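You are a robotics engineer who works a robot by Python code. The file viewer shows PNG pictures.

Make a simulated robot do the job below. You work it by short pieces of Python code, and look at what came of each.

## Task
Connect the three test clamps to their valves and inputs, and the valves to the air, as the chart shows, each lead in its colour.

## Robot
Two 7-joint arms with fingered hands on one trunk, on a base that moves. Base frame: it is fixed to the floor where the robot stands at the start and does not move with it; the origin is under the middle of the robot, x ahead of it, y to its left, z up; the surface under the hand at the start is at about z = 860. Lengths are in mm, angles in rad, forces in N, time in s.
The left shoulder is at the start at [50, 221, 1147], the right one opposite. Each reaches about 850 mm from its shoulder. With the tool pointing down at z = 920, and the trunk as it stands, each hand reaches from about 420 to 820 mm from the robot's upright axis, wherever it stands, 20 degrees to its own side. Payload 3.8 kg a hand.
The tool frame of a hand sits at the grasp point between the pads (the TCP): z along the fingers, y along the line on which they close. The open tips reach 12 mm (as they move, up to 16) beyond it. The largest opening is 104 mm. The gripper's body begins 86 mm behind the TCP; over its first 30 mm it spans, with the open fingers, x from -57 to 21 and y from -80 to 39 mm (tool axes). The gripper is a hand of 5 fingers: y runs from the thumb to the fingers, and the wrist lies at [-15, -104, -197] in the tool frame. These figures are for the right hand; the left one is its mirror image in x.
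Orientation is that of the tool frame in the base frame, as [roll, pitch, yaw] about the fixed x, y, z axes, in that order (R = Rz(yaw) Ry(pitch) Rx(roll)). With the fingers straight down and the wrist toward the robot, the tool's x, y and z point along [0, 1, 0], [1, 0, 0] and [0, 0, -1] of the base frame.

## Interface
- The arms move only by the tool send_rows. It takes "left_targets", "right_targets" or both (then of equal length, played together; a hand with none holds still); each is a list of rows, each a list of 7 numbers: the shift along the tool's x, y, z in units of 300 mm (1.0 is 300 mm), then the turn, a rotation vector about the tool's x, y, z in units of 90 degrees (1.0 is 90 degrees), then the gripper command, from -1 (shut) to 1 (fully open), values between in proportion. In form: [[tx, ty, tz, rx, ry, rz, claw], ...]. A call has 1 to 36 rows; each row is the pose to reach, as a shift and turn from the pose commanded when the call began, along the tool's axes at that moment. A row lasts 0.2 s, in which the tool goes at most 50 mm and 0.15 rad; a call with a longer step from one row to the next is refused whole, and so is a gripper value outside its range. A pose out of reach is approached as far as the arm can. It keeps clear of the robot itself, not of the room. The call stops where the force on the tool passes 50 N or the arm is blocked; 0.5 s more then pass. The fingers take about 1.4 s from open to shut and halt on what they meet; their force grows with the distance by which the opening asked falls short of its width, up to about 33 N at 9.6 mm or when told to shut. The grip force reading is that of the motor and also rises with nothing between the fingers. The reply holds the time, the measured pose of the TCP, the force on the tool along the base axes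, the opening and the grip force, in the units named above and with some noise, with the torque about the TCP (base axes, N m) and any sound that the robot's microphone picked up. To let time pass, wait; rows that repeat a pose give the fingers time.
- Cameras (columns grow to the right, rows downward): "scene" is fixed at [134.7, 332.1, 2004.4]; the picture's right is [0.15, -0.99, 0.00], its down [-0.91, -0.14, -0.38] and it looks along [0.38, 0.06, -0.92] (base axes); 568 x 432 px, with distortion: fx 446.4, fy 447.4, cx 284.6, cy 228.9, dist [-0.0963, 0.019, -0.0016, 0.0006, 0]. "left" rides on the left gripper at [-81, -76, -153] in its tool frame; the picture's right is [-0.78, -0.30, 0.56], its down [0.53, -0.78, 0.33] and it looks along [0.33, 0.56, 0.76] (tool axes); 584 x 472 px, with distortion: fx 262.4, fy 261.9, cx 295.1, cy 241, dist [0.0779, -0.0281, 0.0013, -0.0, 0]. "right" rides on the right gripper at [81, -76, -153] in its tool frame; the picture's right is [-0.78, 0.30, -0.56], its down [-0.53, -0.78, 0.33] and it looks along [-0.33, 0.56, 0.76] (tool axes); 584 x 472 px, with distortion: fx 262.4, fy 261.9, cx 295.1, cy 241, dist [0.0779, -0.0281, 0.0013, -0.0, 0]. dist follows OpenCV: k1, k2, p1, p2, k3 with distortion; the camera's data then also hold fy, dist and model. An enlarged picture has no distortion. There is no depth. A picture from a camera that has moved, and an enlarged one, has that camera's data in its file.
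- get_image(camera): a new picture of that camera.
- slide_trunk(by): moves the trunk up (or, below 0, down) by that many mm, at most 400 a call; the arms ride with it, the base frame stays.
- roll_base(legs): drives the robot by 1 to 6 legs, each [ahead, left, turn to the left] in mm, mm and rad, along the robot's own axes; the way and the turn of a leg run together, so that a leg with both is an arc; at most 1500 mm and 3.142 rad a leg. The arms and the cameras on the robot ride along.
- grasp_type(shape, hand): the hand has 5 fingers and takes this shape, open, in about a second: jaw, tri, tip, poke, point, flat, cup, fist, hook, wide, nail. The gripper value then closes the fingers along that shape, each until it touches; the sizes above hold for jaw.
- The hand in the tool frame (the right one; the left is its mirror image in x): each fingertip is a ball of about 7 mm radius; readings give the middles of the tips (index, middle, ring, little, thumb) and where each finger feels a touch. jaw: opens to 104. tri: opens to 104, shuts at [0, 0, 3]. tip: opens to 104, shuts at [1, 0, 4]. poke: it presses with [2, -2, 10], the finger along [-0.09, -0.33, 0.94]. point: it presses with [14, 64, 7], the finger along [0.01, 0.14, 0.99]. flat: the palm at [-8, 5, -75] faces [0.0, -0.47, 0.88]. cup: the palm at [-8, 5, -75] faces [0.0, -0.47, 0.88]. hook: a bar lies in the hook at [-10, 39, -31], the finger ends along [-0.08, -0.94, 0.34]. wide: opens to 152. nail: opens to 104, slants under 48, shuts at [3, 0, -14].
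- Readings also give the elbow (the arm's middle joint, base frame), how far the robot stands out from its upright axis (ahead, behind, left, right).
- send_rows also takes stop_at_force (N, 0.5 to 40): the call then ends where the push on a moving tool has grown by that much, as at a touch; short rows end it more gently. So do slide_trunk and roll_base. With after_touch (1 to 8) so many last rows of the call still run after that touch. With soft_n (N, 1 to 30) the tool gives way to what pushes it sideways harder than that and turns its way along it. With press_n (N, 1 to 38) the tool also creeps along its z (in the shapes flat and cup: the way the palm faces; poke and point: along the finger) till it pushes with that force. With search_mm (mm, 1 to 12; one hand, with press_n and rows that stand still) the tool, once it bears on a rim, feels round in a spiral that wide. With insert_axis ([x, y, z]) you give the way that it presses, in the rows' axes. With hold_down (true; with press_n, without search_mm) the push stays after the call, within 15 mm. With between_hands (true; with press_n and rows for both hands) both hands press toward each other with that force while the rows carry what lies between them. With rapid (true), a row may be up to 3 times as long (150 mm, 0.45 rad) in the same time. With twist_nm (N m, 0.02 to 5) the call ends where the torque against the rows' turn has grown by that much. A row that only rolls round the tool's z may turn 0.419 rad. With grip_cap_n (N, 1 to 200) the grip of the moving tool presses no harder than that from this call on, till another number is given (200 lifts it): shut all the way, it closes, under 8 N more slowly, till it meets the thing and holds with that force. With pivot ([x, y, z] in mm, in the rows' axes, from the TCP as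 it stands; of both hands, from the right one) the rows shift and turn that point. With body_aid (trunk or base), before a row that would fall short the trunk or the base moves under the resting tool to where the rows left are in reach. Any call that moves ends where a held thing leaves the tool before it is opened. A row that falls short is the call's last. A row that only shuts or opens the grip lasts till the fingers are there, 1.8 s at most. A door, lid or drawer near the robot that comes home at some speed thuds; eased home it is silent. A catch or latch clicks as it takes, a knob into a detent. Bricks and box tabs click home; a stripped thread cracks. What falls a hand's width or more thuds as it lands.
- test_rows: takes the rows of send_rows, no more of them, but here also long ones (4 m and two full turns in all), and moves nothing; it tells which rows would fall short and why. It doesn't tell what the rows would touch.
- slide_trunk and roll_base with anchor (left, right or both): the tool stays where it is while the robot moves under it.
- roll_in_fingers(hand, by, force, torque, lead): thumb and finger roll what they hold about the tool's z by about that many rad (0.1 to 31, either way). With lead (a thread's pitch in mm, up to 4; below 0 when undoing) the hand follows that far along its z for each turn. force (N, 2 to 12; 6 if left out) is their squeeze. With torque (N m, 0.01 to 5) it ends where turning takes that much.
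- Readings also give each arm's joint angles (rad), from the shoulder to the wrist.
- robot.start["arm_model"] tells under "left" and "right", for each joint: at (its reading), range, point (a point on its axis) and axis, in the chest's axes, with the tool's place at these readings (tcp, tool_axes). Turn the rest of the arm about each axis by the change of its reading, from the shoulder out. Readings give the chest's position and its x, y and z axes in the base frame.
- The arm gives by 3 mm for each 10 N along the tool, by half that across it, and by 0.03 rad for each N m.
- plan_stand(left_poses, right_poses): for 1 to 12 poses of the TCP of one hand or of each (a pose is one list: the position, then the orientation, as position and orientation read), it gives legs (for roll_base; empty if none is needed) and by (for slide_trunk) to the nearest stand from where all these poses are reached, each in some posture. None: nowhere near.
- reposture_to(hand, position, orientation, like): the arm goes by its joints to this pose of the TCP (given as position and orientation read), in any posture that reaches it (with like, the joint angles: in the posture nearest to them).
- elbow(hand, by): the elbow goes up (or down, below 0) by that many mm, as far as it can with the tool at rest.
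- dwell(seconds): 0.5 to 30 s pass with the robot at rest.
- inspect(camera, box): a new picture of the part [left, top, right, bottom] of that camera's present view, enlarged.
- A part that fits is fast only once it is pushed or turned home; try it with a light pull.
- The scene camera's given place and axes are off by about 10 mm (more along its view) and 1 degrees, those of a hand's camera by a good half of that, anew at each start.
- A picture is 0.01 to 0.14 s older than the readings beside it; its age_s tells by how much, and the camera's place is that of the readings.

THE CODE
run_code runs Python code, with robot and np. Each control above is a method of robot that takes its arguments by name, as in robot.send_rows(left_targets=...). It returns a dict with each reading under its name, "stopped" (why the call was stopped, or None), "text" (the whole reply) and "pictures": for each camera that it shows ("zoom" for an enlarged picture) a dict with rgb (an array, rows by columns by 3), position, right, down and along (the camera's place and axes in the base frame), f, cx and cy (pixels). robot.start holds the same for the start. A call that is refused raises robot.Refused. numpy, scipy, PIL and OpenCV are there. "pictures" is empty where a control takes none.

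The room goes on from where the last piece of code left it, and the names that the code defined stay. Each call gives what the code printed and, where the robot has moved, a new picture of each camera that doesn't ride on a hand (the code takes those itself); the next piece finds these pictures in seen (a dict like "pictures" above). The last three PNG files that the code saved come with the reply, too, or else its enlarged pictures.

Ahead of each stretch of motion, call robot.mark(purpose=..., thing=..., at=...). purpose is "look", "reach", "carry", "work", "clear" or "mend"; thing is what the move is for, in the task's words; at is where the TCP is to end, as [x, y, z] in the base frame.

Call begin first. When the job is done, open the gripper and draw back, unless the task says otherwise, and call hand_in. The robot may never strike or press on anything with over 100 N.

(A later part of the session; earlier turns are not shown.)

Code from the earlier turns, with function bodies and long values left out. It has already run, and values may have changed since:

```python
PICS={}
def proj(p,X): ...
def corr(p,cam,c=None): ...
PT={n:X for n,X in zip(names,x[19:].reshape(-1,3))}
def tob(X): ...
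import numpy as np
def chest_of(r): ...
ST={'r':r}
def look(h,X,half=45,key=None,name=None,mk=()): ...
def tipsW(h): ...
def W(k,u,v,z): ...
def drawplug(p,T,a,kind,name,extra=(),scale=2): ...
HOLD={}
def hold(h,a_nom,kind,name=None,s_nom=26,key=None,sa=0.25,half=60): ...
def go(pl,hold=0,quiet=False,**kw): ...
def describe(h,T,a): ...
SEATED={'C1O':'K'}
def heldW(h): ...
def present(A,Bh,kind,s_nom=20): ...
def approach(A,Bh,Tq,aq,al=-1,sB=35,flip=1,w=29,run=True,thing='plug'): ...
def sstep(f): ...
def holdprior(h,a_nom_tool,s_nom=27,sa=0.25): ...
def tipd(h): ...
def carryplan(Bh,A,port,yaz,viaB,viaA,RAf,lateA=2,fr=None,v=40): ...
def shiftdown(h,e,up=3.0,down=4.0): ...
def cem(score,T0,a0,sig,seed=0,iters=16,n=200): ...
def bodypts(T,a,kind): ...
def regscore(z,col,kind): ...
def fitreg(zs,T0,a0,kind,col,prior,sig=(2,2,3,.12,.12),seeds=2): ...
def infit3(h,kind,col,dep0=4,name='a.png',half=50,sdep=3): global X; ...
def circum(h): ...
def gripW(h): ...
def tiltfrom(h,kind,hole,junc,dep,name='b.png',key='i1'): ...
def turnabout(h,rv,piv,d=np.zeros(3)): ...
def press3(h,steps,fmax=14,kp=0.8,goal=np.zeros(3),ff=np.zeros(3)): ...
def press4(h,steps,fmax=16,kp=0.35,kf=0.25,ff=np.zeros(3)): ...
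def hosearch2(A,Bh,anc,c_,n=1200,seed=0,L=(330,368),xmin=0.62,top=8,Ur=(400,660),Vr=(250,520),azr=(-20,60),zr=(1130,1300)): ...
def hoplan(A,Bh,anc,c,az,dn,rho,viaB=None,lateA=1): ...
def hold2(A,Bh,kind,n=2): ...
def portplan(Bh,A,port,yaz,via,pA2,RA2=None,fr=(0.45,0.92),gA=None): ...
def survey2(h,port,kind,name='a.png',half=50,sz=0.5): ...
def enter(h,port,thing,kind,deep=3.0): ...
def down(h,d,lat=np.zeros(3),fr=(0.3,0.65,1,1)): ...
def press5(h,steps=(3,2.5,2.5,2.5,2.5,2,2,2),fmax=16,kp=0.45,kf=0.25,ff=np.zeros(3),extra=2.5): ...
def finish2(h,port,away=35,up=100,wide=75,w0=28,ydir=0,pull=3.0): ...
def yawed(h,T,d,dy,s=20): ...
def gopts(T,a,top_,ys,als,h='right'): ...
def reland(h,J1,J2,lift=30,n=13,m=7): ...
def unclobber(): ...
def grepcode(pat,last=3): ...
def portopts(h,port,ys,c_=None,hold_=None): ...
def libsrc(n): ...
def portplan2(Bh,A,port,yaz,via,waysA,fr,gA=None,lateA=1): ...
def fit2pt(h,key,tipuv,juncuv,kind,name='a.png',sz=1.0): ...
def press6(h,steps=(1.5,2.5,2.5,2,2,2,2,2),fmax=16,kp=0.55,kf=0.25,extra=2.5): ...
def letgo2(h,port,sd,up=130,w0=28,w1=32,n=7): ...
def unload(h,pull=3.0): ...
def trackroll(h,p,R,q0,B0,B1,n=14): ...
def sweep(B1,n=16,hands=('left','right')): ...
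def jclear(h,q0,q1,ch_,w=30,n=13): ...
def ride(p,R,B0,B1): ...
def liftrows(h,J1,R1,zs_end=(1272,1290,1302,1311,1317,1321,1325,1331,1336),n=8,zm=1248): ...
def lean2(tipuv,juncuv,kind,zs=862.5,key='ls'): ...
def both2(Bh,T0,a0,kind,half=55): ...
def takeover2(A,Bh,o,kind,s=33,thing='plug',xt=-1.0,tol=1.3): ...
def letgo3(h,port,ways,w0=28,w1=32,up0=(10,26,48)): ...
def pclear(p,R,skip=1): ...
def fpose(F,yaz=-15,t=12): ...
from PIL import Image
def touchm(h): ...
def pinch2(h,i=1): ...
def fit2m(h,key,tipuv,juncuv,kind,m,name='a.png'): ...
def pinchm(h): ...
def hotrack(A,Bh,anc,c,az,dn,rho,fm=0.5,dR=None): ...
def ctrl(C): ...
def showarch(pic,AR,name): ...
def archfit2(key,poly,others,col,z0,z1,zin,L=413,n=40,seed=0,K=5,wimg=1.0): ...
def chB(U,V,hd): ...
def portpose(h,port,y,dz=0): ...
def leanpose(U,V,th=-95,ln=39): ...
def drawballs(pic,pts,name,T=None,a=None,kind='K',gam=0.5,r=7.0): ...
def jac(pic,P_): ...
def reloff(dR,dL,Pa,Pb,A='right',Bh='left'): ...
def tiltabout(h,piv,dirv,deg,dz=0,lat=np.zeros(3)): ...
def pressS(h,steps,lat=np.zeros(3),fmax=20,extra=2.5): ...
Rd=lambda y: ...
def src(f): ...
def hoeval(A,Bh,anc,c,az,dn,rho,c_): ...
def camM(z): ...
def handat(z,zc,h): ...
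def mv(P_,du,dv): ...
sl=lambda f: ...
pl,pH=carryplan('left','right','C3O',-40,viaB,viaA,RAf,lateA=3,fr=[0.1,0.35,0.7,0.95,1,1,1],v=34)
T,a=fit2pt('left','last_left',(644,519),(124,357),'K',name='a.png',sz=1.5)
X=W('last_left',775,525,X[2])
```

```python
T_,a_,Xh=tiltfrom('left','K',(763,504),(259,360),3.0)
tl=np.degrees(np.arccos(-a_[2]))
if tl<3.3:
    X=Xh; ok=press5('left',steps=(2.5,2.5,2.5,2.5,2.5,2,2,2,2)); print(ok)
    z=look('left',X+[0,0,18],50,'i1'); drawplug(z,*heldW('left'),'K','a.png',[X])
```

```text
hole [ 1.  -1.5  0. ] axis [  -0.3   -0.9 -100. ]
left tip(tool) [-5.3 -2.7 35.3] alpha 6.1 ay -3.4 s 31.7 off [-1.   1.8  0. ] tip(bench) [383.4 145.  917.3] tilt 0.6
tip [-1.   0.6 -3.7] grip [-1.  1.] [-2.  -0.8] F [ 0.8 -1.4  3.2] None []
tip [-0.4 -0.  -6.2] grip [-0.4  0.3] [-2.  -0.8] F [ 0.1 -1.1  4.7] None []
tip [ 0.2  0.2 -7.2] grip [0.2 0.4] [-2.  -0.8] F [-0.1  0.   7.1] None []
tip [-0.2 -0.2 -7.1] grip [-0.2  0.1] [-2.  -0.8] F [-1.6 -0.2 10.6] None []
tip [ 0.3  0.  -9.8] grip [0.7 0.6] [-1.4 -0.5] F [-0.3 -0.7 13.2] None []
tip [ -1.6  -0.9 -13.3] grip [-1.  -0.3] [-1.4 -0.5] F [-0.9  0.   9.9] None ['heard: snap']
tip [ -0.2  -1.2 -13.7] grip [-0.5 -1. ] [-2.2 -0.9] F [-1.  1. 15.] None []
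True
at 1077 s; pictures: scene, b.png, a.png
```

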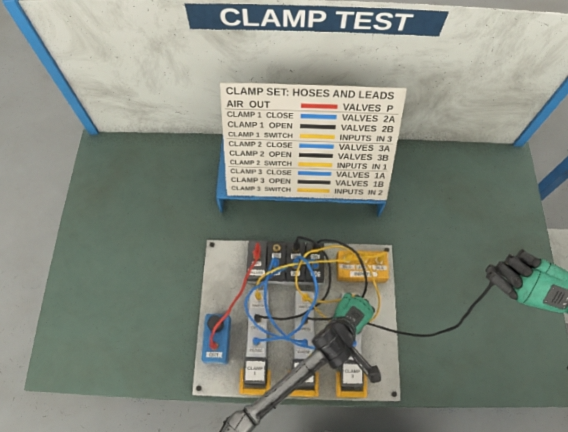

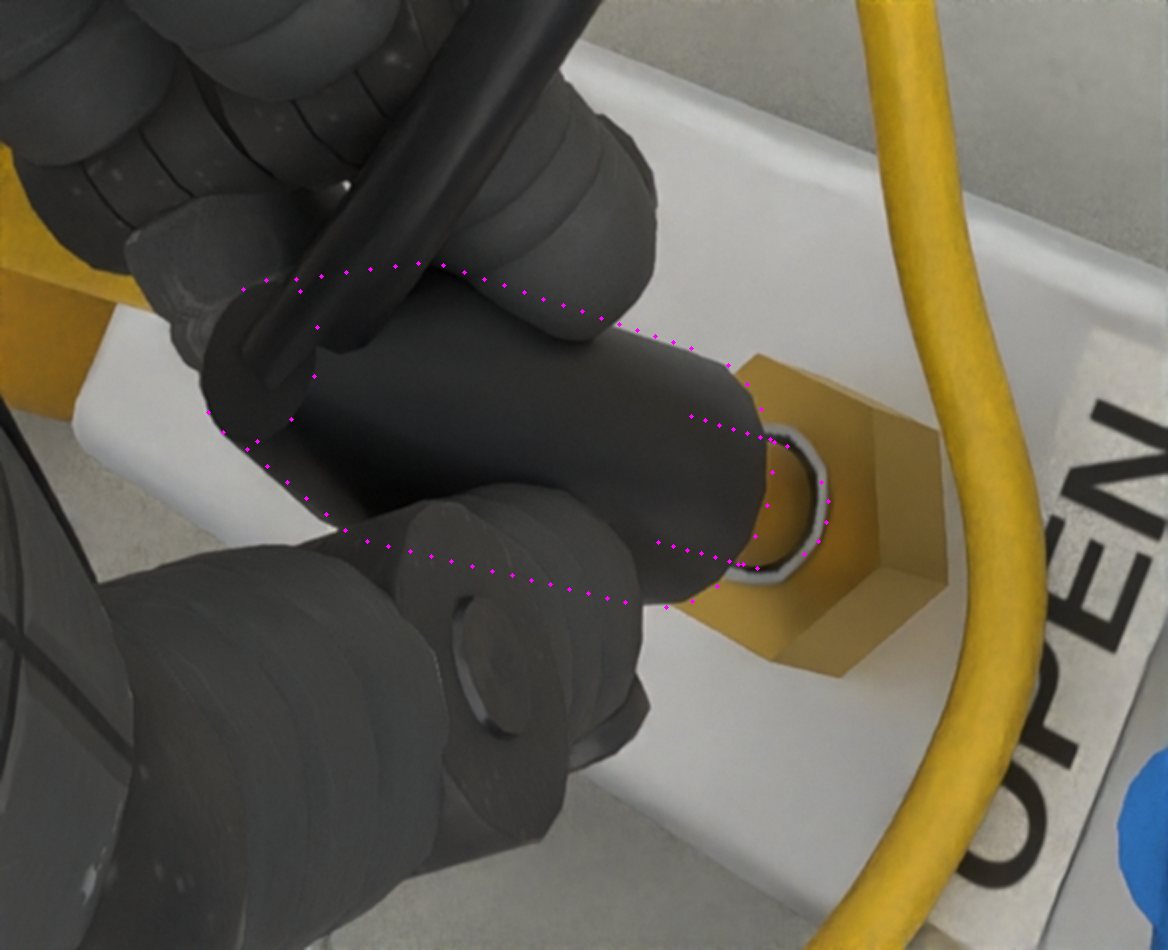

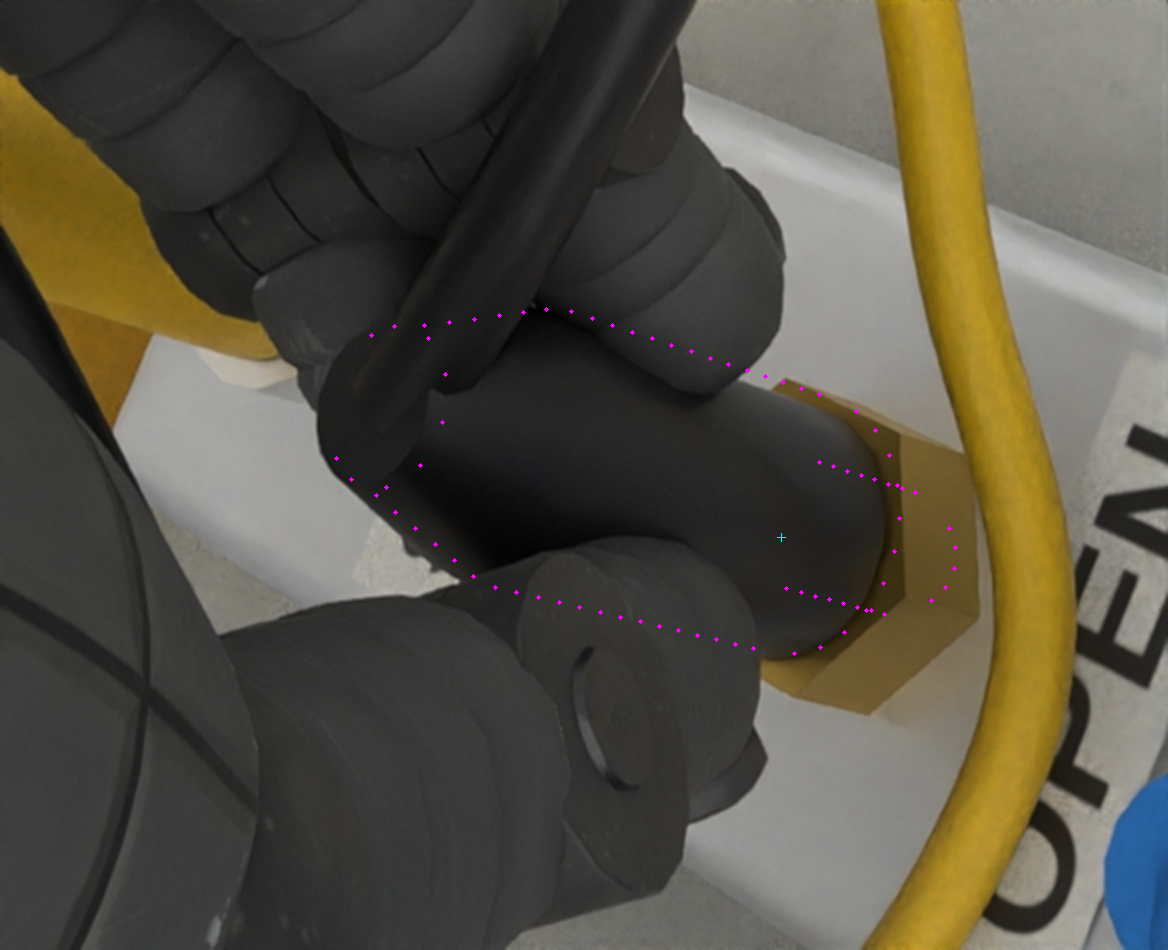

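```python
unload('left',6)
letgo2('left','C3O',[-6,14,0],up=135,w0=27,w1=31)
SEATED['C3O']='K3'
anc=PT['C3O']+[0,0,37]
z=look('left',PT['C3O']+[0,0,30],110,'l1'); Image.fromarray(z['rgb']).resize((1168,944)).save('b.png')
hold('right',HOLD['right'][1],'K','a.png',s_nom=20)
ch=chest_of(ST['r'])
res=hosearch2('right','left',anc,ch,n=900,Ur=(420,620),Vr=(-160,80),azr=(-60,10))
hoeval('right','left',anc,(540,-25,1225),-32,24,-26,ch)
```

```text
pull: tip [ -1.4  -1.1 -12.8] F [-1.1 -2.4 -4.2] []
t 1079.5 None [] left [385.5 145.3 943.9] F [-0.5, -0.6, 0.5] w 29.6 g 0.1 tips [-8.7, 21.1, 3.5] [0.8, -21.7, 3.4] touch []
["left joints allow a turn about the tool's z of: [2.967, -2.967]"]
err [0.  4.9 0.2] 0.005 t 1081.6 None [] left [ 379.6  155.4 1080.8] F [-0.2, -0.2, -0.3] w 32.3 g 0.0 tips [-8.8, 22.0, 4.5] [-0.1, -22.1, 3.1] touch []
score 52 right tip(tool) [-17.3   1.8 -14.8] alpha -97.6 ay 8.3 s 20.1 off [-0.3  0.3  2.3] tip(bench) [ 420.6  -65.  1296.1] tilt 142.9
(0.38, 0.79, 0.82, [560.0, -80.0, 1180.0], -40.0, 20.0, -30.0, 349, [0.7, -0.6, -0.5], 70, [2.1, -0.4, -0.6], [2.0, -0.8, -1.9])
(0.38, 0.73, 1.0, [540.0, -60.0, 1190.0], -30.0, 20.0, -20.0, 337, [0.7, -0.6, -0.3], 93, [-2.1, -0.6, -2.0], [1.8, -0.7, -1.6])
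(0.38, 0.71, 0.79, [490.0, -10.0, 1260.0], -20.0, 30.0, -20.0, 360, [0.8, -0.6, 0.1], 99, [2.2, -0.5, -0.5], [1.3, -1.2, -1.1])
(0.38, 0.72, 1.0, [550.0, 10.0, 1230.0], -30.0, 20.0, -20.0, 339, [0.9, -0.4, -0.2], 99, [-2.1, -0.4, -2.0], [1.8, -0.9, -1.7])
(0.37, 0.7, 0.74, [500.0, 50.0, 1290.0], -20.0, 10.0, -10.0, 360, [0.9, -0.3, -0.1], 99, [-2.2, -0.6, -2.2], [1.4, -1.1, -1.6])
(0.37, 0.74, 0.7, [450.0, -70.0, 1230.0], -40.0, 0.0, -20.0, 339, [0.6, -0.6, -0.5], 95, [1.4, -0.4, -0.5], [2.1, -0.6, -2.1])
(0.37, 0.77, 1.0, [550.0, 0.0, 1220.0], -30.0, 30.0, -20.0, 340, [0.9, -0.5, -0.1], 99, [-2.0, -0.4, -2.0], [1.8, -1.0, -1.5])
(0.36, 0.86, 0.9, [510.0, -20.0, 1230.0], -20.0, 30.0, -10.0, 343, [0.9, -0.5, 0.0], 99, [-2.0, -0.5, -2.0], [1.4, -1.1, -1.3])
(540, -25, 1225) -32 24 -26 S 0.71 1.0 l 347 dB [ 0.8 -0.6 -0.2] rot 1.25 1.39 [ 2.1 -0.4 -0.6] [ 1.8 -0.8 -1.5]
at 1082 s; pictures: scene, b.png, a.png
```

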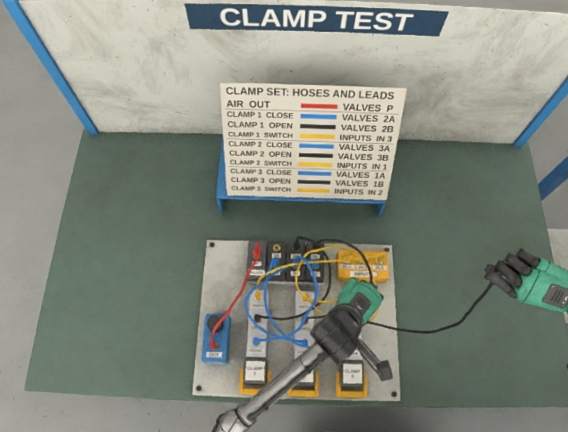

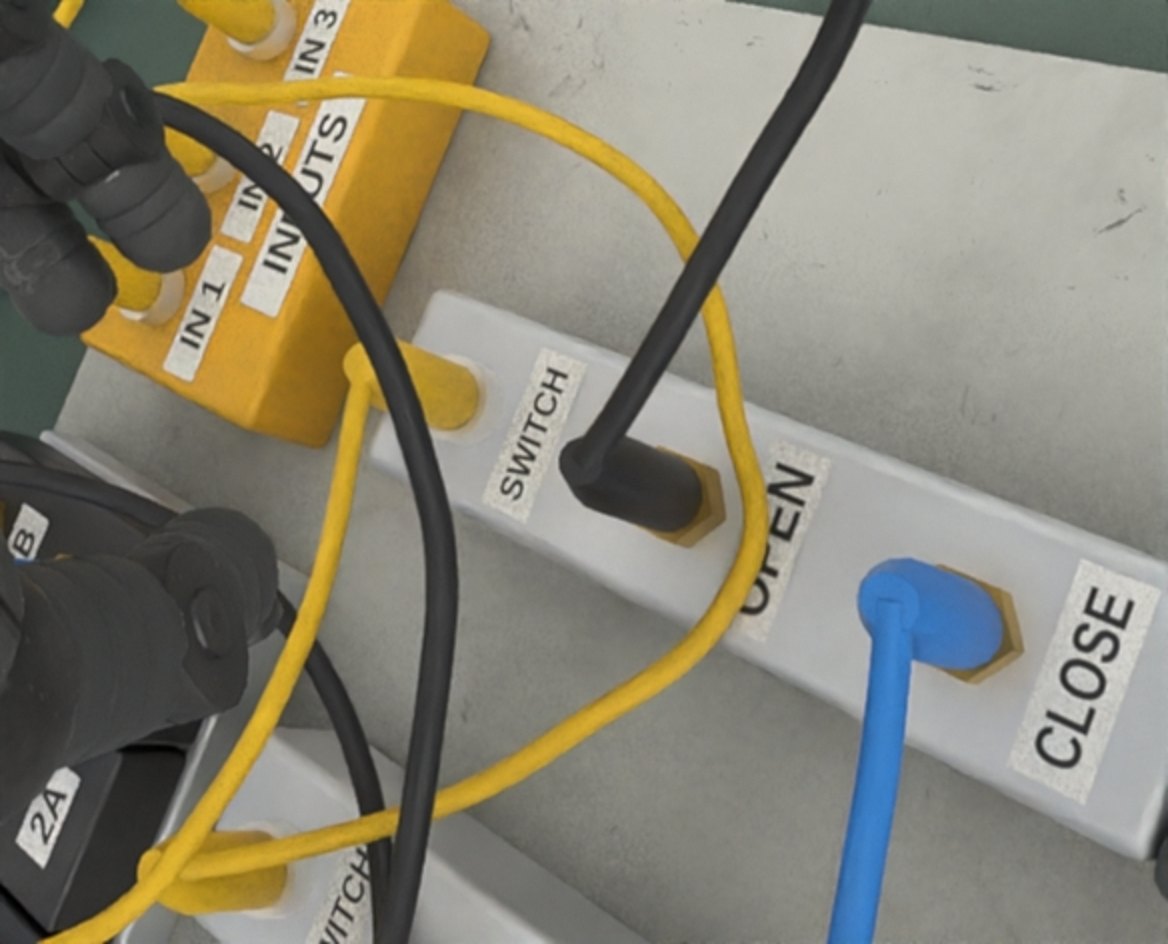

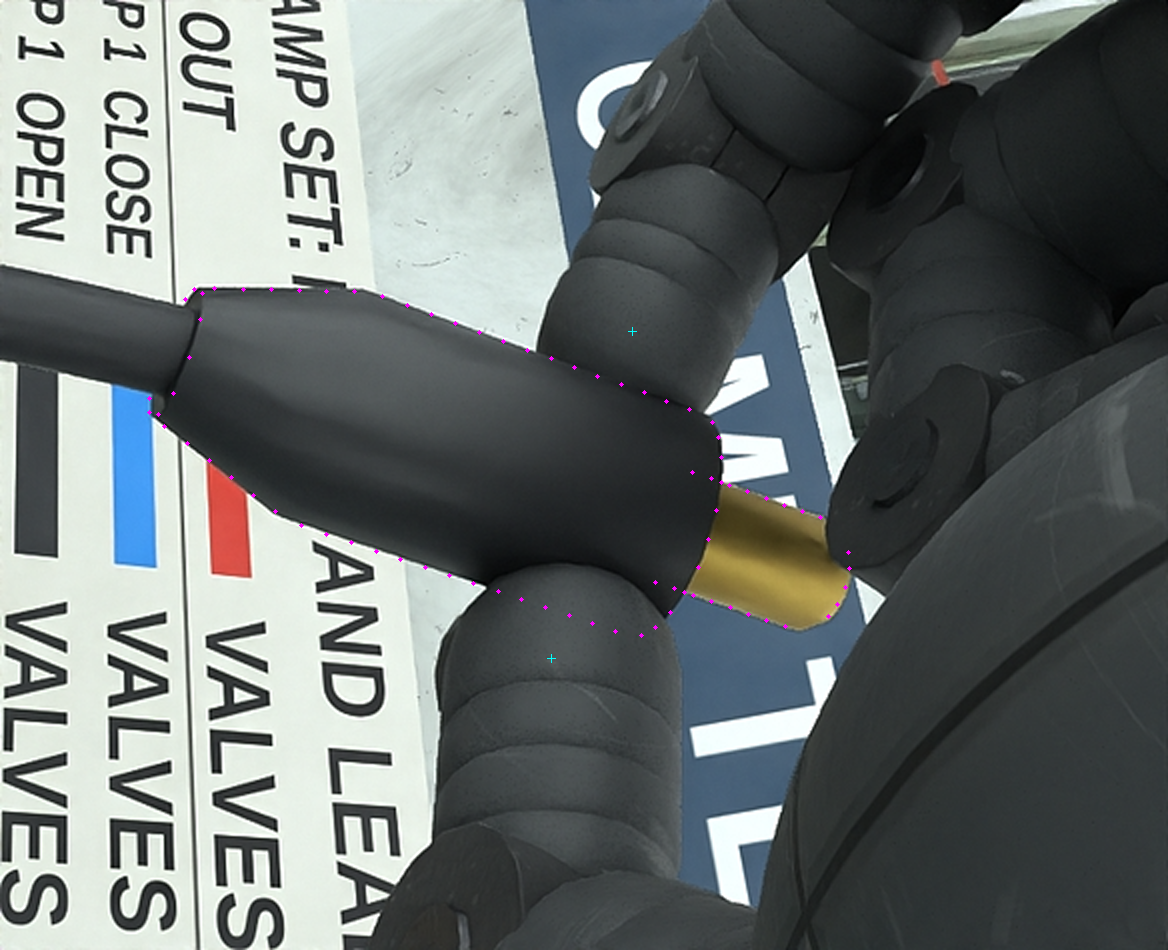

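```python
hoeval('right','left',anc,(530,10,1240),-31,24,-22,ch)
pl,pA=hoplan('right','left',anc,np.array([530,10,1240.]),-31,24,-22)
```

```text
(530, 10, 1240) -31 24 -22 S 0.81 1.03 l 342 dB [ 0.9 -0.5 -0.1] rot 1.27 1.42 [-2.  -0.3 -2.1] [ 1.8 -0.9 -1.6]
left N 15 clear 0 (99.0, 'table', [-8.5, 22.92857142857143, 3.0]) track (0.51, 0.45, 30) [1.18, 0.63, -0.28, 1.47, 1.9, -1.09, -1.76]
right N 15 clear 0 (99.0, 'table', [2.0, 15.0, -14.0]) track (0.14, 0.53, 60) [1.39, 0.32, -0.99, 1.23, 2.32, -0.26, -0.69]
arm-arm 14 61
every row is in reach
left fingertips at the last pose, as now bent (base frame): [[484.0, 124.0, 1288.0], [491.0, 128.0, 1304.0], [456.0, 184.0, 1321.0], [455.0, 191.0, 1332.0], [502.0, 165.0, 1279.0]]
right fingertips at the last pose, as now bent (base frame): [[530.0, 76.0, 1250.0], [523.0, 29.0, 1249.0], [535.0, 16.0, 1243.0], [543.0, 7.0, 1239.0], [519.0, 70.0, 1228.0]]
[362, 361, 361, 359, 358, 356, 354, 351, 349, 346, 342, 339, 337, 335, 334]
[(50, 192), (63, 177), (79, 165), (91, 154), (101, 149), (108, 144), (114, 140), (117, 135), (117, 129), (115, 122), (111, 117), (104, 111), (73, 84), (52, 66), (46, 61)]
[[52, 99], [77, 99], [91, 99], [106, 99], [121, 99], [135, 99], [150, 99], [166, 99], [182, 99], [196, 99], [193, 99], [173, 99], [143, 99], [126, 99], [120, 99]]
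at 1082 s; pictures: scene
```

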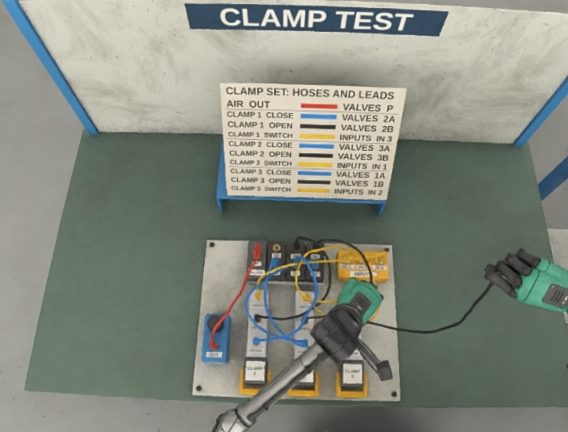

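```python
robot.mark(purpose='carry',thing='second black plug, to hand it to the left hand',at=[float(x) for x in pA])
go(pl,hold=1)
print(ST['r']['right_joint angles'],ST['r']['left_joint angles'])
present('right','left','K',20)
Tq,aq=heldW('right')
print(drawballs(PICS['za'],tipsW('left')[[0,1,4]],'a.png',Tq,aq,gam=0.6))
print(drawballs(PICS['zb'],np.r_[tipsW('left')[[0,1,4]],tipsW('right')[[0,4]]],'b.png',Tq,aq,gam=0.5))
q=corr(PICS['zb'],'left'); print((proj(q,Tq-aq*50)[0]+.5)*2-.5)
```

```text
["left joints allow a turn about the tool's z of: [2.094, -1.571]", "right joints allow a turn about the tool's z of: [0.524, -0.873]"]
err [-4.3 -3.8  1.7] 0.006 t 1085.0 None [] left [ 507.4   85.5 1288.2] F [-0.6, 0.7, 0.9] w 40.5 g 0.1 tips [-8.0, 26.7, 4.8] [-0.3, -27.3, 2.2] touch []
err [-2.1  1.7  2.3] 0.007 t 1085.0 None [] right [ 538.7   20.2 1234.5] F [0.5, -0.3, -0.7] w 9.9 g 12.5 tips [3.3, 11.1, -14.1] [2.9, -14.2, -15.2] touch [[4.1, 6.7, -14.5], [2.9, -8.9, -14.8]]
[1.401, 0.325, -1.009, 1.225, 2.391, -0.251, -0.754] [1.381, 0.883, -0.71, 1.445, 2.323, -0.88, -1.939]
score 58 right tip(tool) [-16.7   1.1 -15.3] alpha -97.9 ay 6.1 s 19.9 off [-0.2  0.5  2. ] tip(bench) [ 547.2   -1.  1231.1] tilt 75.0
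both: score 71 [ 0.5  1.  -0.2] [ 80.3 -53.3 -26.6]
left tip(tool) [-50.6  31.   92.8] alpha 1.1 ay -1.9 s 89.2 off [-48.9  34.4   0.2] tip(bench) [ 547.7   -0.  1230.9] tilt 74.6
[(230, -91, 80), (286, -230, 76), (127, 100, 63)]
[(110, 634, 75), (-26, 728, 73), (215, 1227, 88), (631, 629, 60), (810, 494, 63)]
[617.7 496.1]
at 1085 s; pictures: scene, a.png, b.png
```

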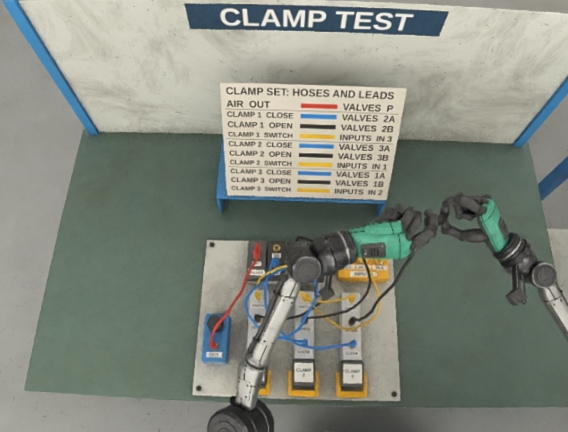

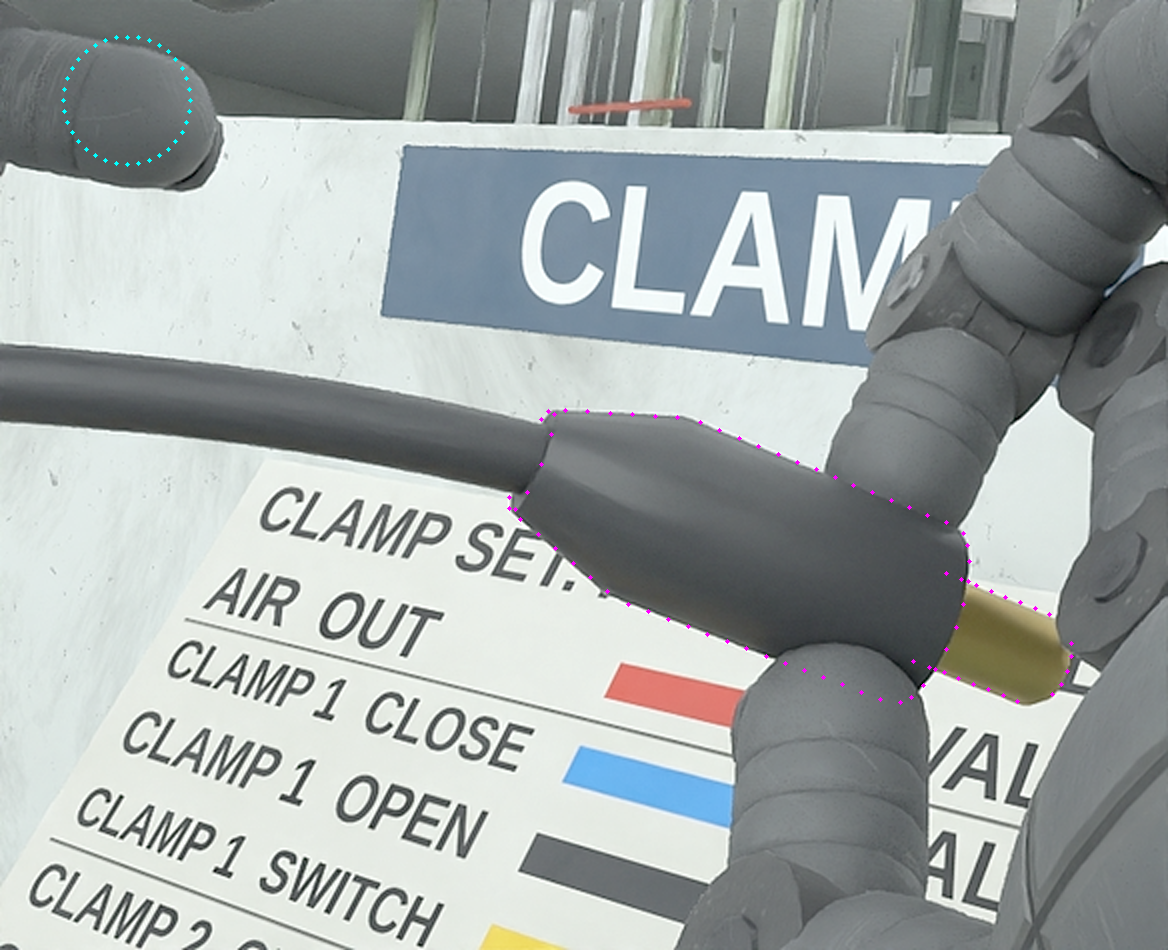

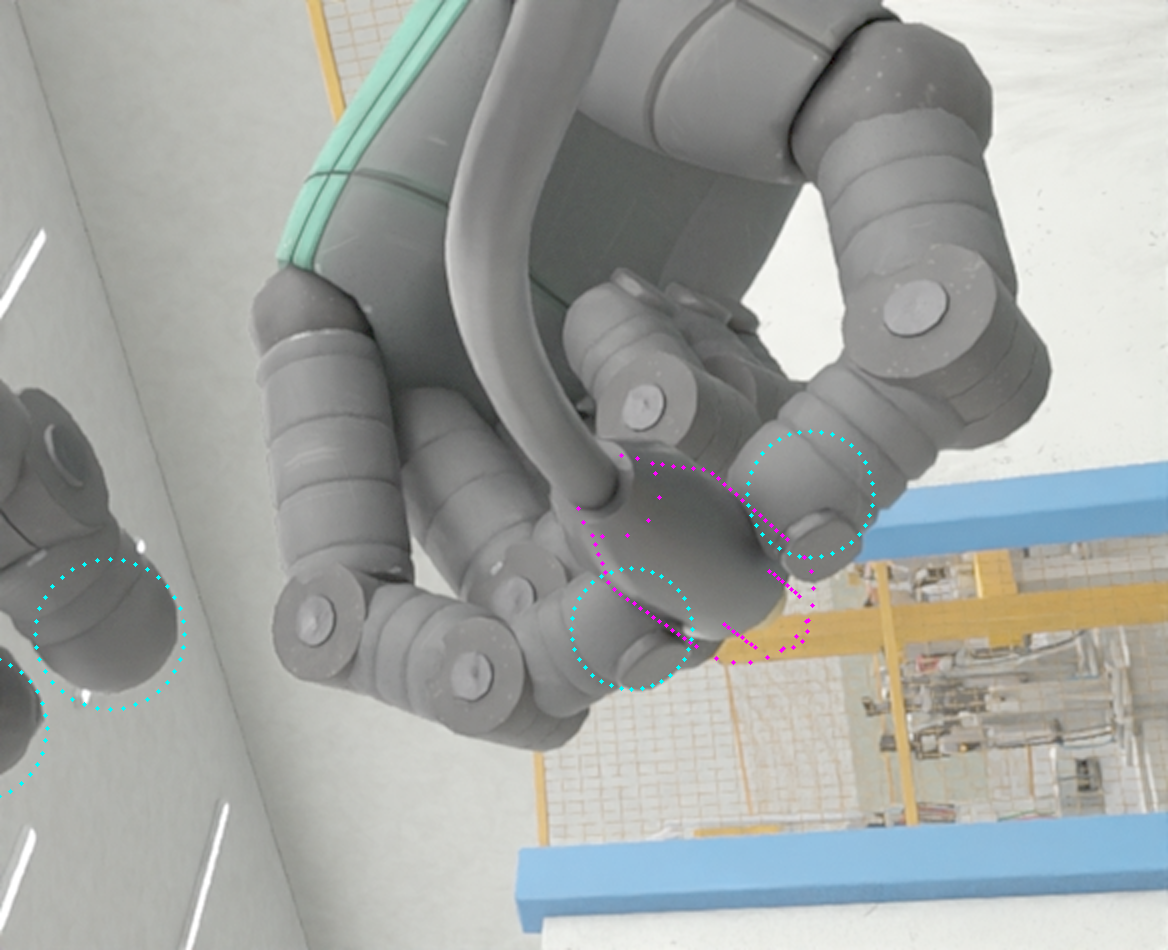

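```python
PICS['zright']=PICS['za']; PICS['zleft']=PICS['zb']
dl=reloff((16,17),(-22,-3),tipsW('left')[4],Tq-aq*50)
pl=approach('right','left',Tq+dl,aq,sB=35,thing='second black plug')
Tq,aq=heldW('right')
o=both2('left',Tq,aq,'K')
TA,aA=o['right']
print(drawballs(PICS['zright'],tipsW('left')[[0,1,4]]-dl,'a.png',TA,aA,gam=0.6))
print(drawballs(PICS['zleft'],tipsW('left')[[0,1,4]],'b.png',TA+dl,aA,gam=0.55))
describe('left',TA+dl,aA)
```

```text
shift [ 1.3  0.3 -2.3] res [-0.  2.  2.  0.]
left N 8 clear 0 (99.0, 'table', [-8.5, 26.017857142857146, 3.0]) track (0.01, 0.54, 54) [1.32, 0.76, -0.73, 1.46, 2.2, -0.82, -1.91]
arm-arm 7 10
every row is in reach
left fingertips at the last pose, as now bent (base frame): [[498.0, 58.0, 1246.0], [505.0, 62.0, 1262.0], [475.0, 122.0, 1279.0], [474.0, 129.0, 1290.0], [520.0, 107.0, 1233.0]]
["left joints allow a turn about the tool's z of: [2.269, -1.571]"]
err [ 2.3 -0.4 -0.2] 0.004 t 1087.1 None [] left [ 513.    21.5 1243.7] F [-0.3, 0.6, -0.4] w 28.4 g 0.0 tips [-9.4, 22.4, 3.9] [0.4, -23.1, 2.8] touch []
t 1087.1 None [] right [ 538.7   20.  1234.8] F [0.0, -0.2, -0.3] w 9.9 g 12.0 tips [3.3, 11.1, -14.1] [2.9, -14.2, -15.2] touch [[4.0, 6.5, -13.6], [3.4, -9.0, -14.7]]
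score 40 left tip(tool) [ 0.  -0.1 42. ] alpha -0.1 ay -0.5 s 38.5 off [-0.  1.  0.] tip(bench) [ 546.6   -1.2 1231.3] tilt 74.0
score 27 left tip(tool) [ 1.7  2.8 41.2] alpha -0.3 ay 1.2 s 37.8 off [ 1.5  2.7 -0.1] tip(bench) [ 545.4   -2.8 1234.1] tilt 75.0
[(613, 501, 132), (685, 224, 123), (358, 550, 103)]
[(522, 103, 103), (331, 252, 100), (611, 807, 117)]
left tip(tool) [ 1.2  0.2 39.7] alpha -0.1 ay -0.5 s 36.2 off [1.2 1.3 0. ] tip(bench) [ 545.1    0.1 1233.1] tilt 74.0
at 1087 s; pictures: scene, a.png, b.png
```

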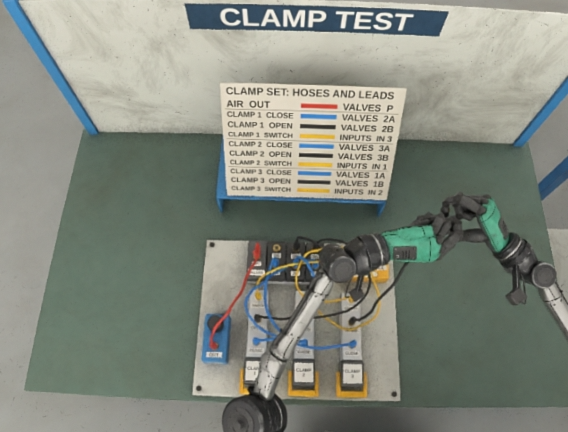

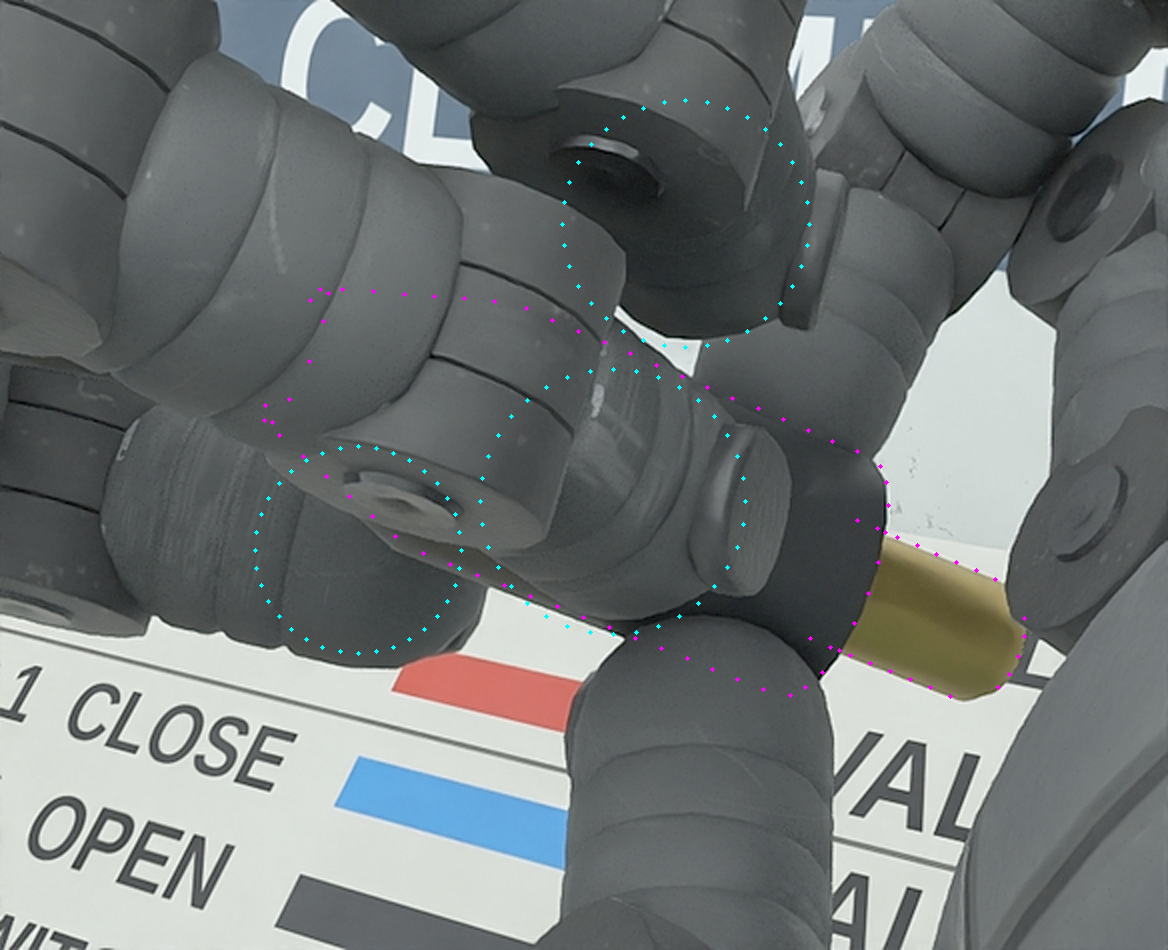

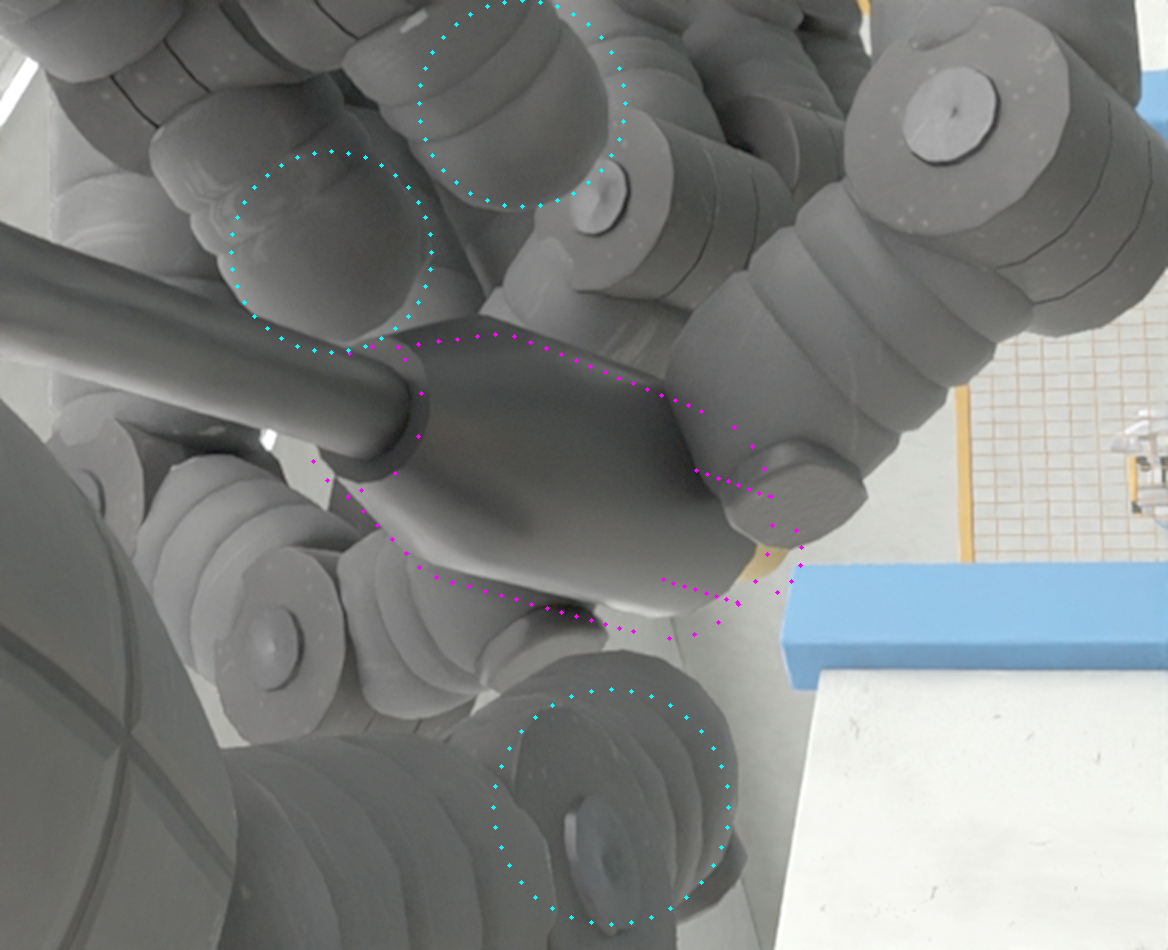

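```python
d2=reloff((12,4),(6,-6),tipsW('left')[4],TA-aA*35)
describe('left',TA+dl+d2,aA)
oo={'left':(TA+dl+d2,aA),'right':(TA+dl+d2,aA)}
print(takeover2('right','left',oo,'K',thing='second black plug',xt=-1.0,s=33.6))
```

```text
shift [-0.5  0.  -0.7] res [-1. -6. -6.  1.]
left tip(tool) [ 0.7  0.3 39. ] alpha -0.1 ay -0.5 s 35.5 off [0.7 1.3 0. ] tip(bench) [ 544.4    0.4 1232.9] tilt 74.0
corr [-0.3  0.3  1.9]
["left joints allow a turn about the tool's z of: [2.269, -1.571]"]
err [ 1.  -0.4 -1.2] 0.004 t 1087.7 None [] left [ 515.2   21.  1241.8] F [-0.4, 0.3, 0.0] w 28.4 g 0.0 tips [-9.4, 22.4, 3.9] [0.4, -23.1, 2.8] touch []
   moved [ 2.5 -0.9  0.5]
moved tool [ 1.4 -0.3  2.3]
t 1089.0 None [] left [ 515.4   20.9 1241.6] F [0.3, 0.5, -0.1] w 8.7 g 12.3 tips [-8.3, 11.2, 4.2] [0.4, -12.7, 3.3] touch [[-5.6, 6.8, 3.1], [5.1, 6.9, 5.3], [0.4, -7.4, 3.6]]
t 1089.0 None [] right [ 538.7   20.3 1234.5] F [-0.2, 0.2, -0.4] w 9.9 g 12.1 tips [3.3, 11.1, -14.1] [2.9, -14.2, -15.2] touch [[5.2, 7.0, -14.1], [3.4, -8.4, -15.0]]
[0.2 0.7 4.1]
t 1090.5 None [] right [ 538.7   20.1 1234.8] F [0.8, 0.3, 0.5] w 30.7 g 0.1 tips [1.8, 21.7, -13.9] [1.8, -23.2, -15.6] touch []
t 1090.5 None [] left [ 515.4   20.9 1241.6] F [0.0, -0.1, 0.4] w 6.3 g 12.7 tips [-8.3, 11.2, 4.2] [-1.2, -11.3, 2.3] touch [[-5.7, 7.8, 4.1], [6.1, 7.5, 5.1], [-0.2, -5.6, 2.6]]
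left tip(tool) [-0.6  0.7 36.5] alpha -0.1 ay -0.5 s 33.1 off [-0.5  1.3  0. ] tip(bench) [ 544.4    0.4 1232.9] tilt 74.0
score 56 left tip(tool) [-1.8 -0.5 40.1] alpha -0.5 ay -1.4 s 36.7 off [-1.9  0.7  0. ] tip(bench) [ 547.2   -0.9 1230.4] tilt 74.0
score 55 left tip(tool) [-2.  -1.1 39.8] alpha 0.5 ay -4.2 s 36.4 off [-1.5  1.9  0.1] tip(bench) [ 547.1   -0.3 1230.1] tilt 72.1
(array([0.2, 1.5, 3.7]), np.float64(12.888605070458388)) [12.1 14.9 12.3]
True
at 1091 s; pictures: scene, a.png, b.png
```

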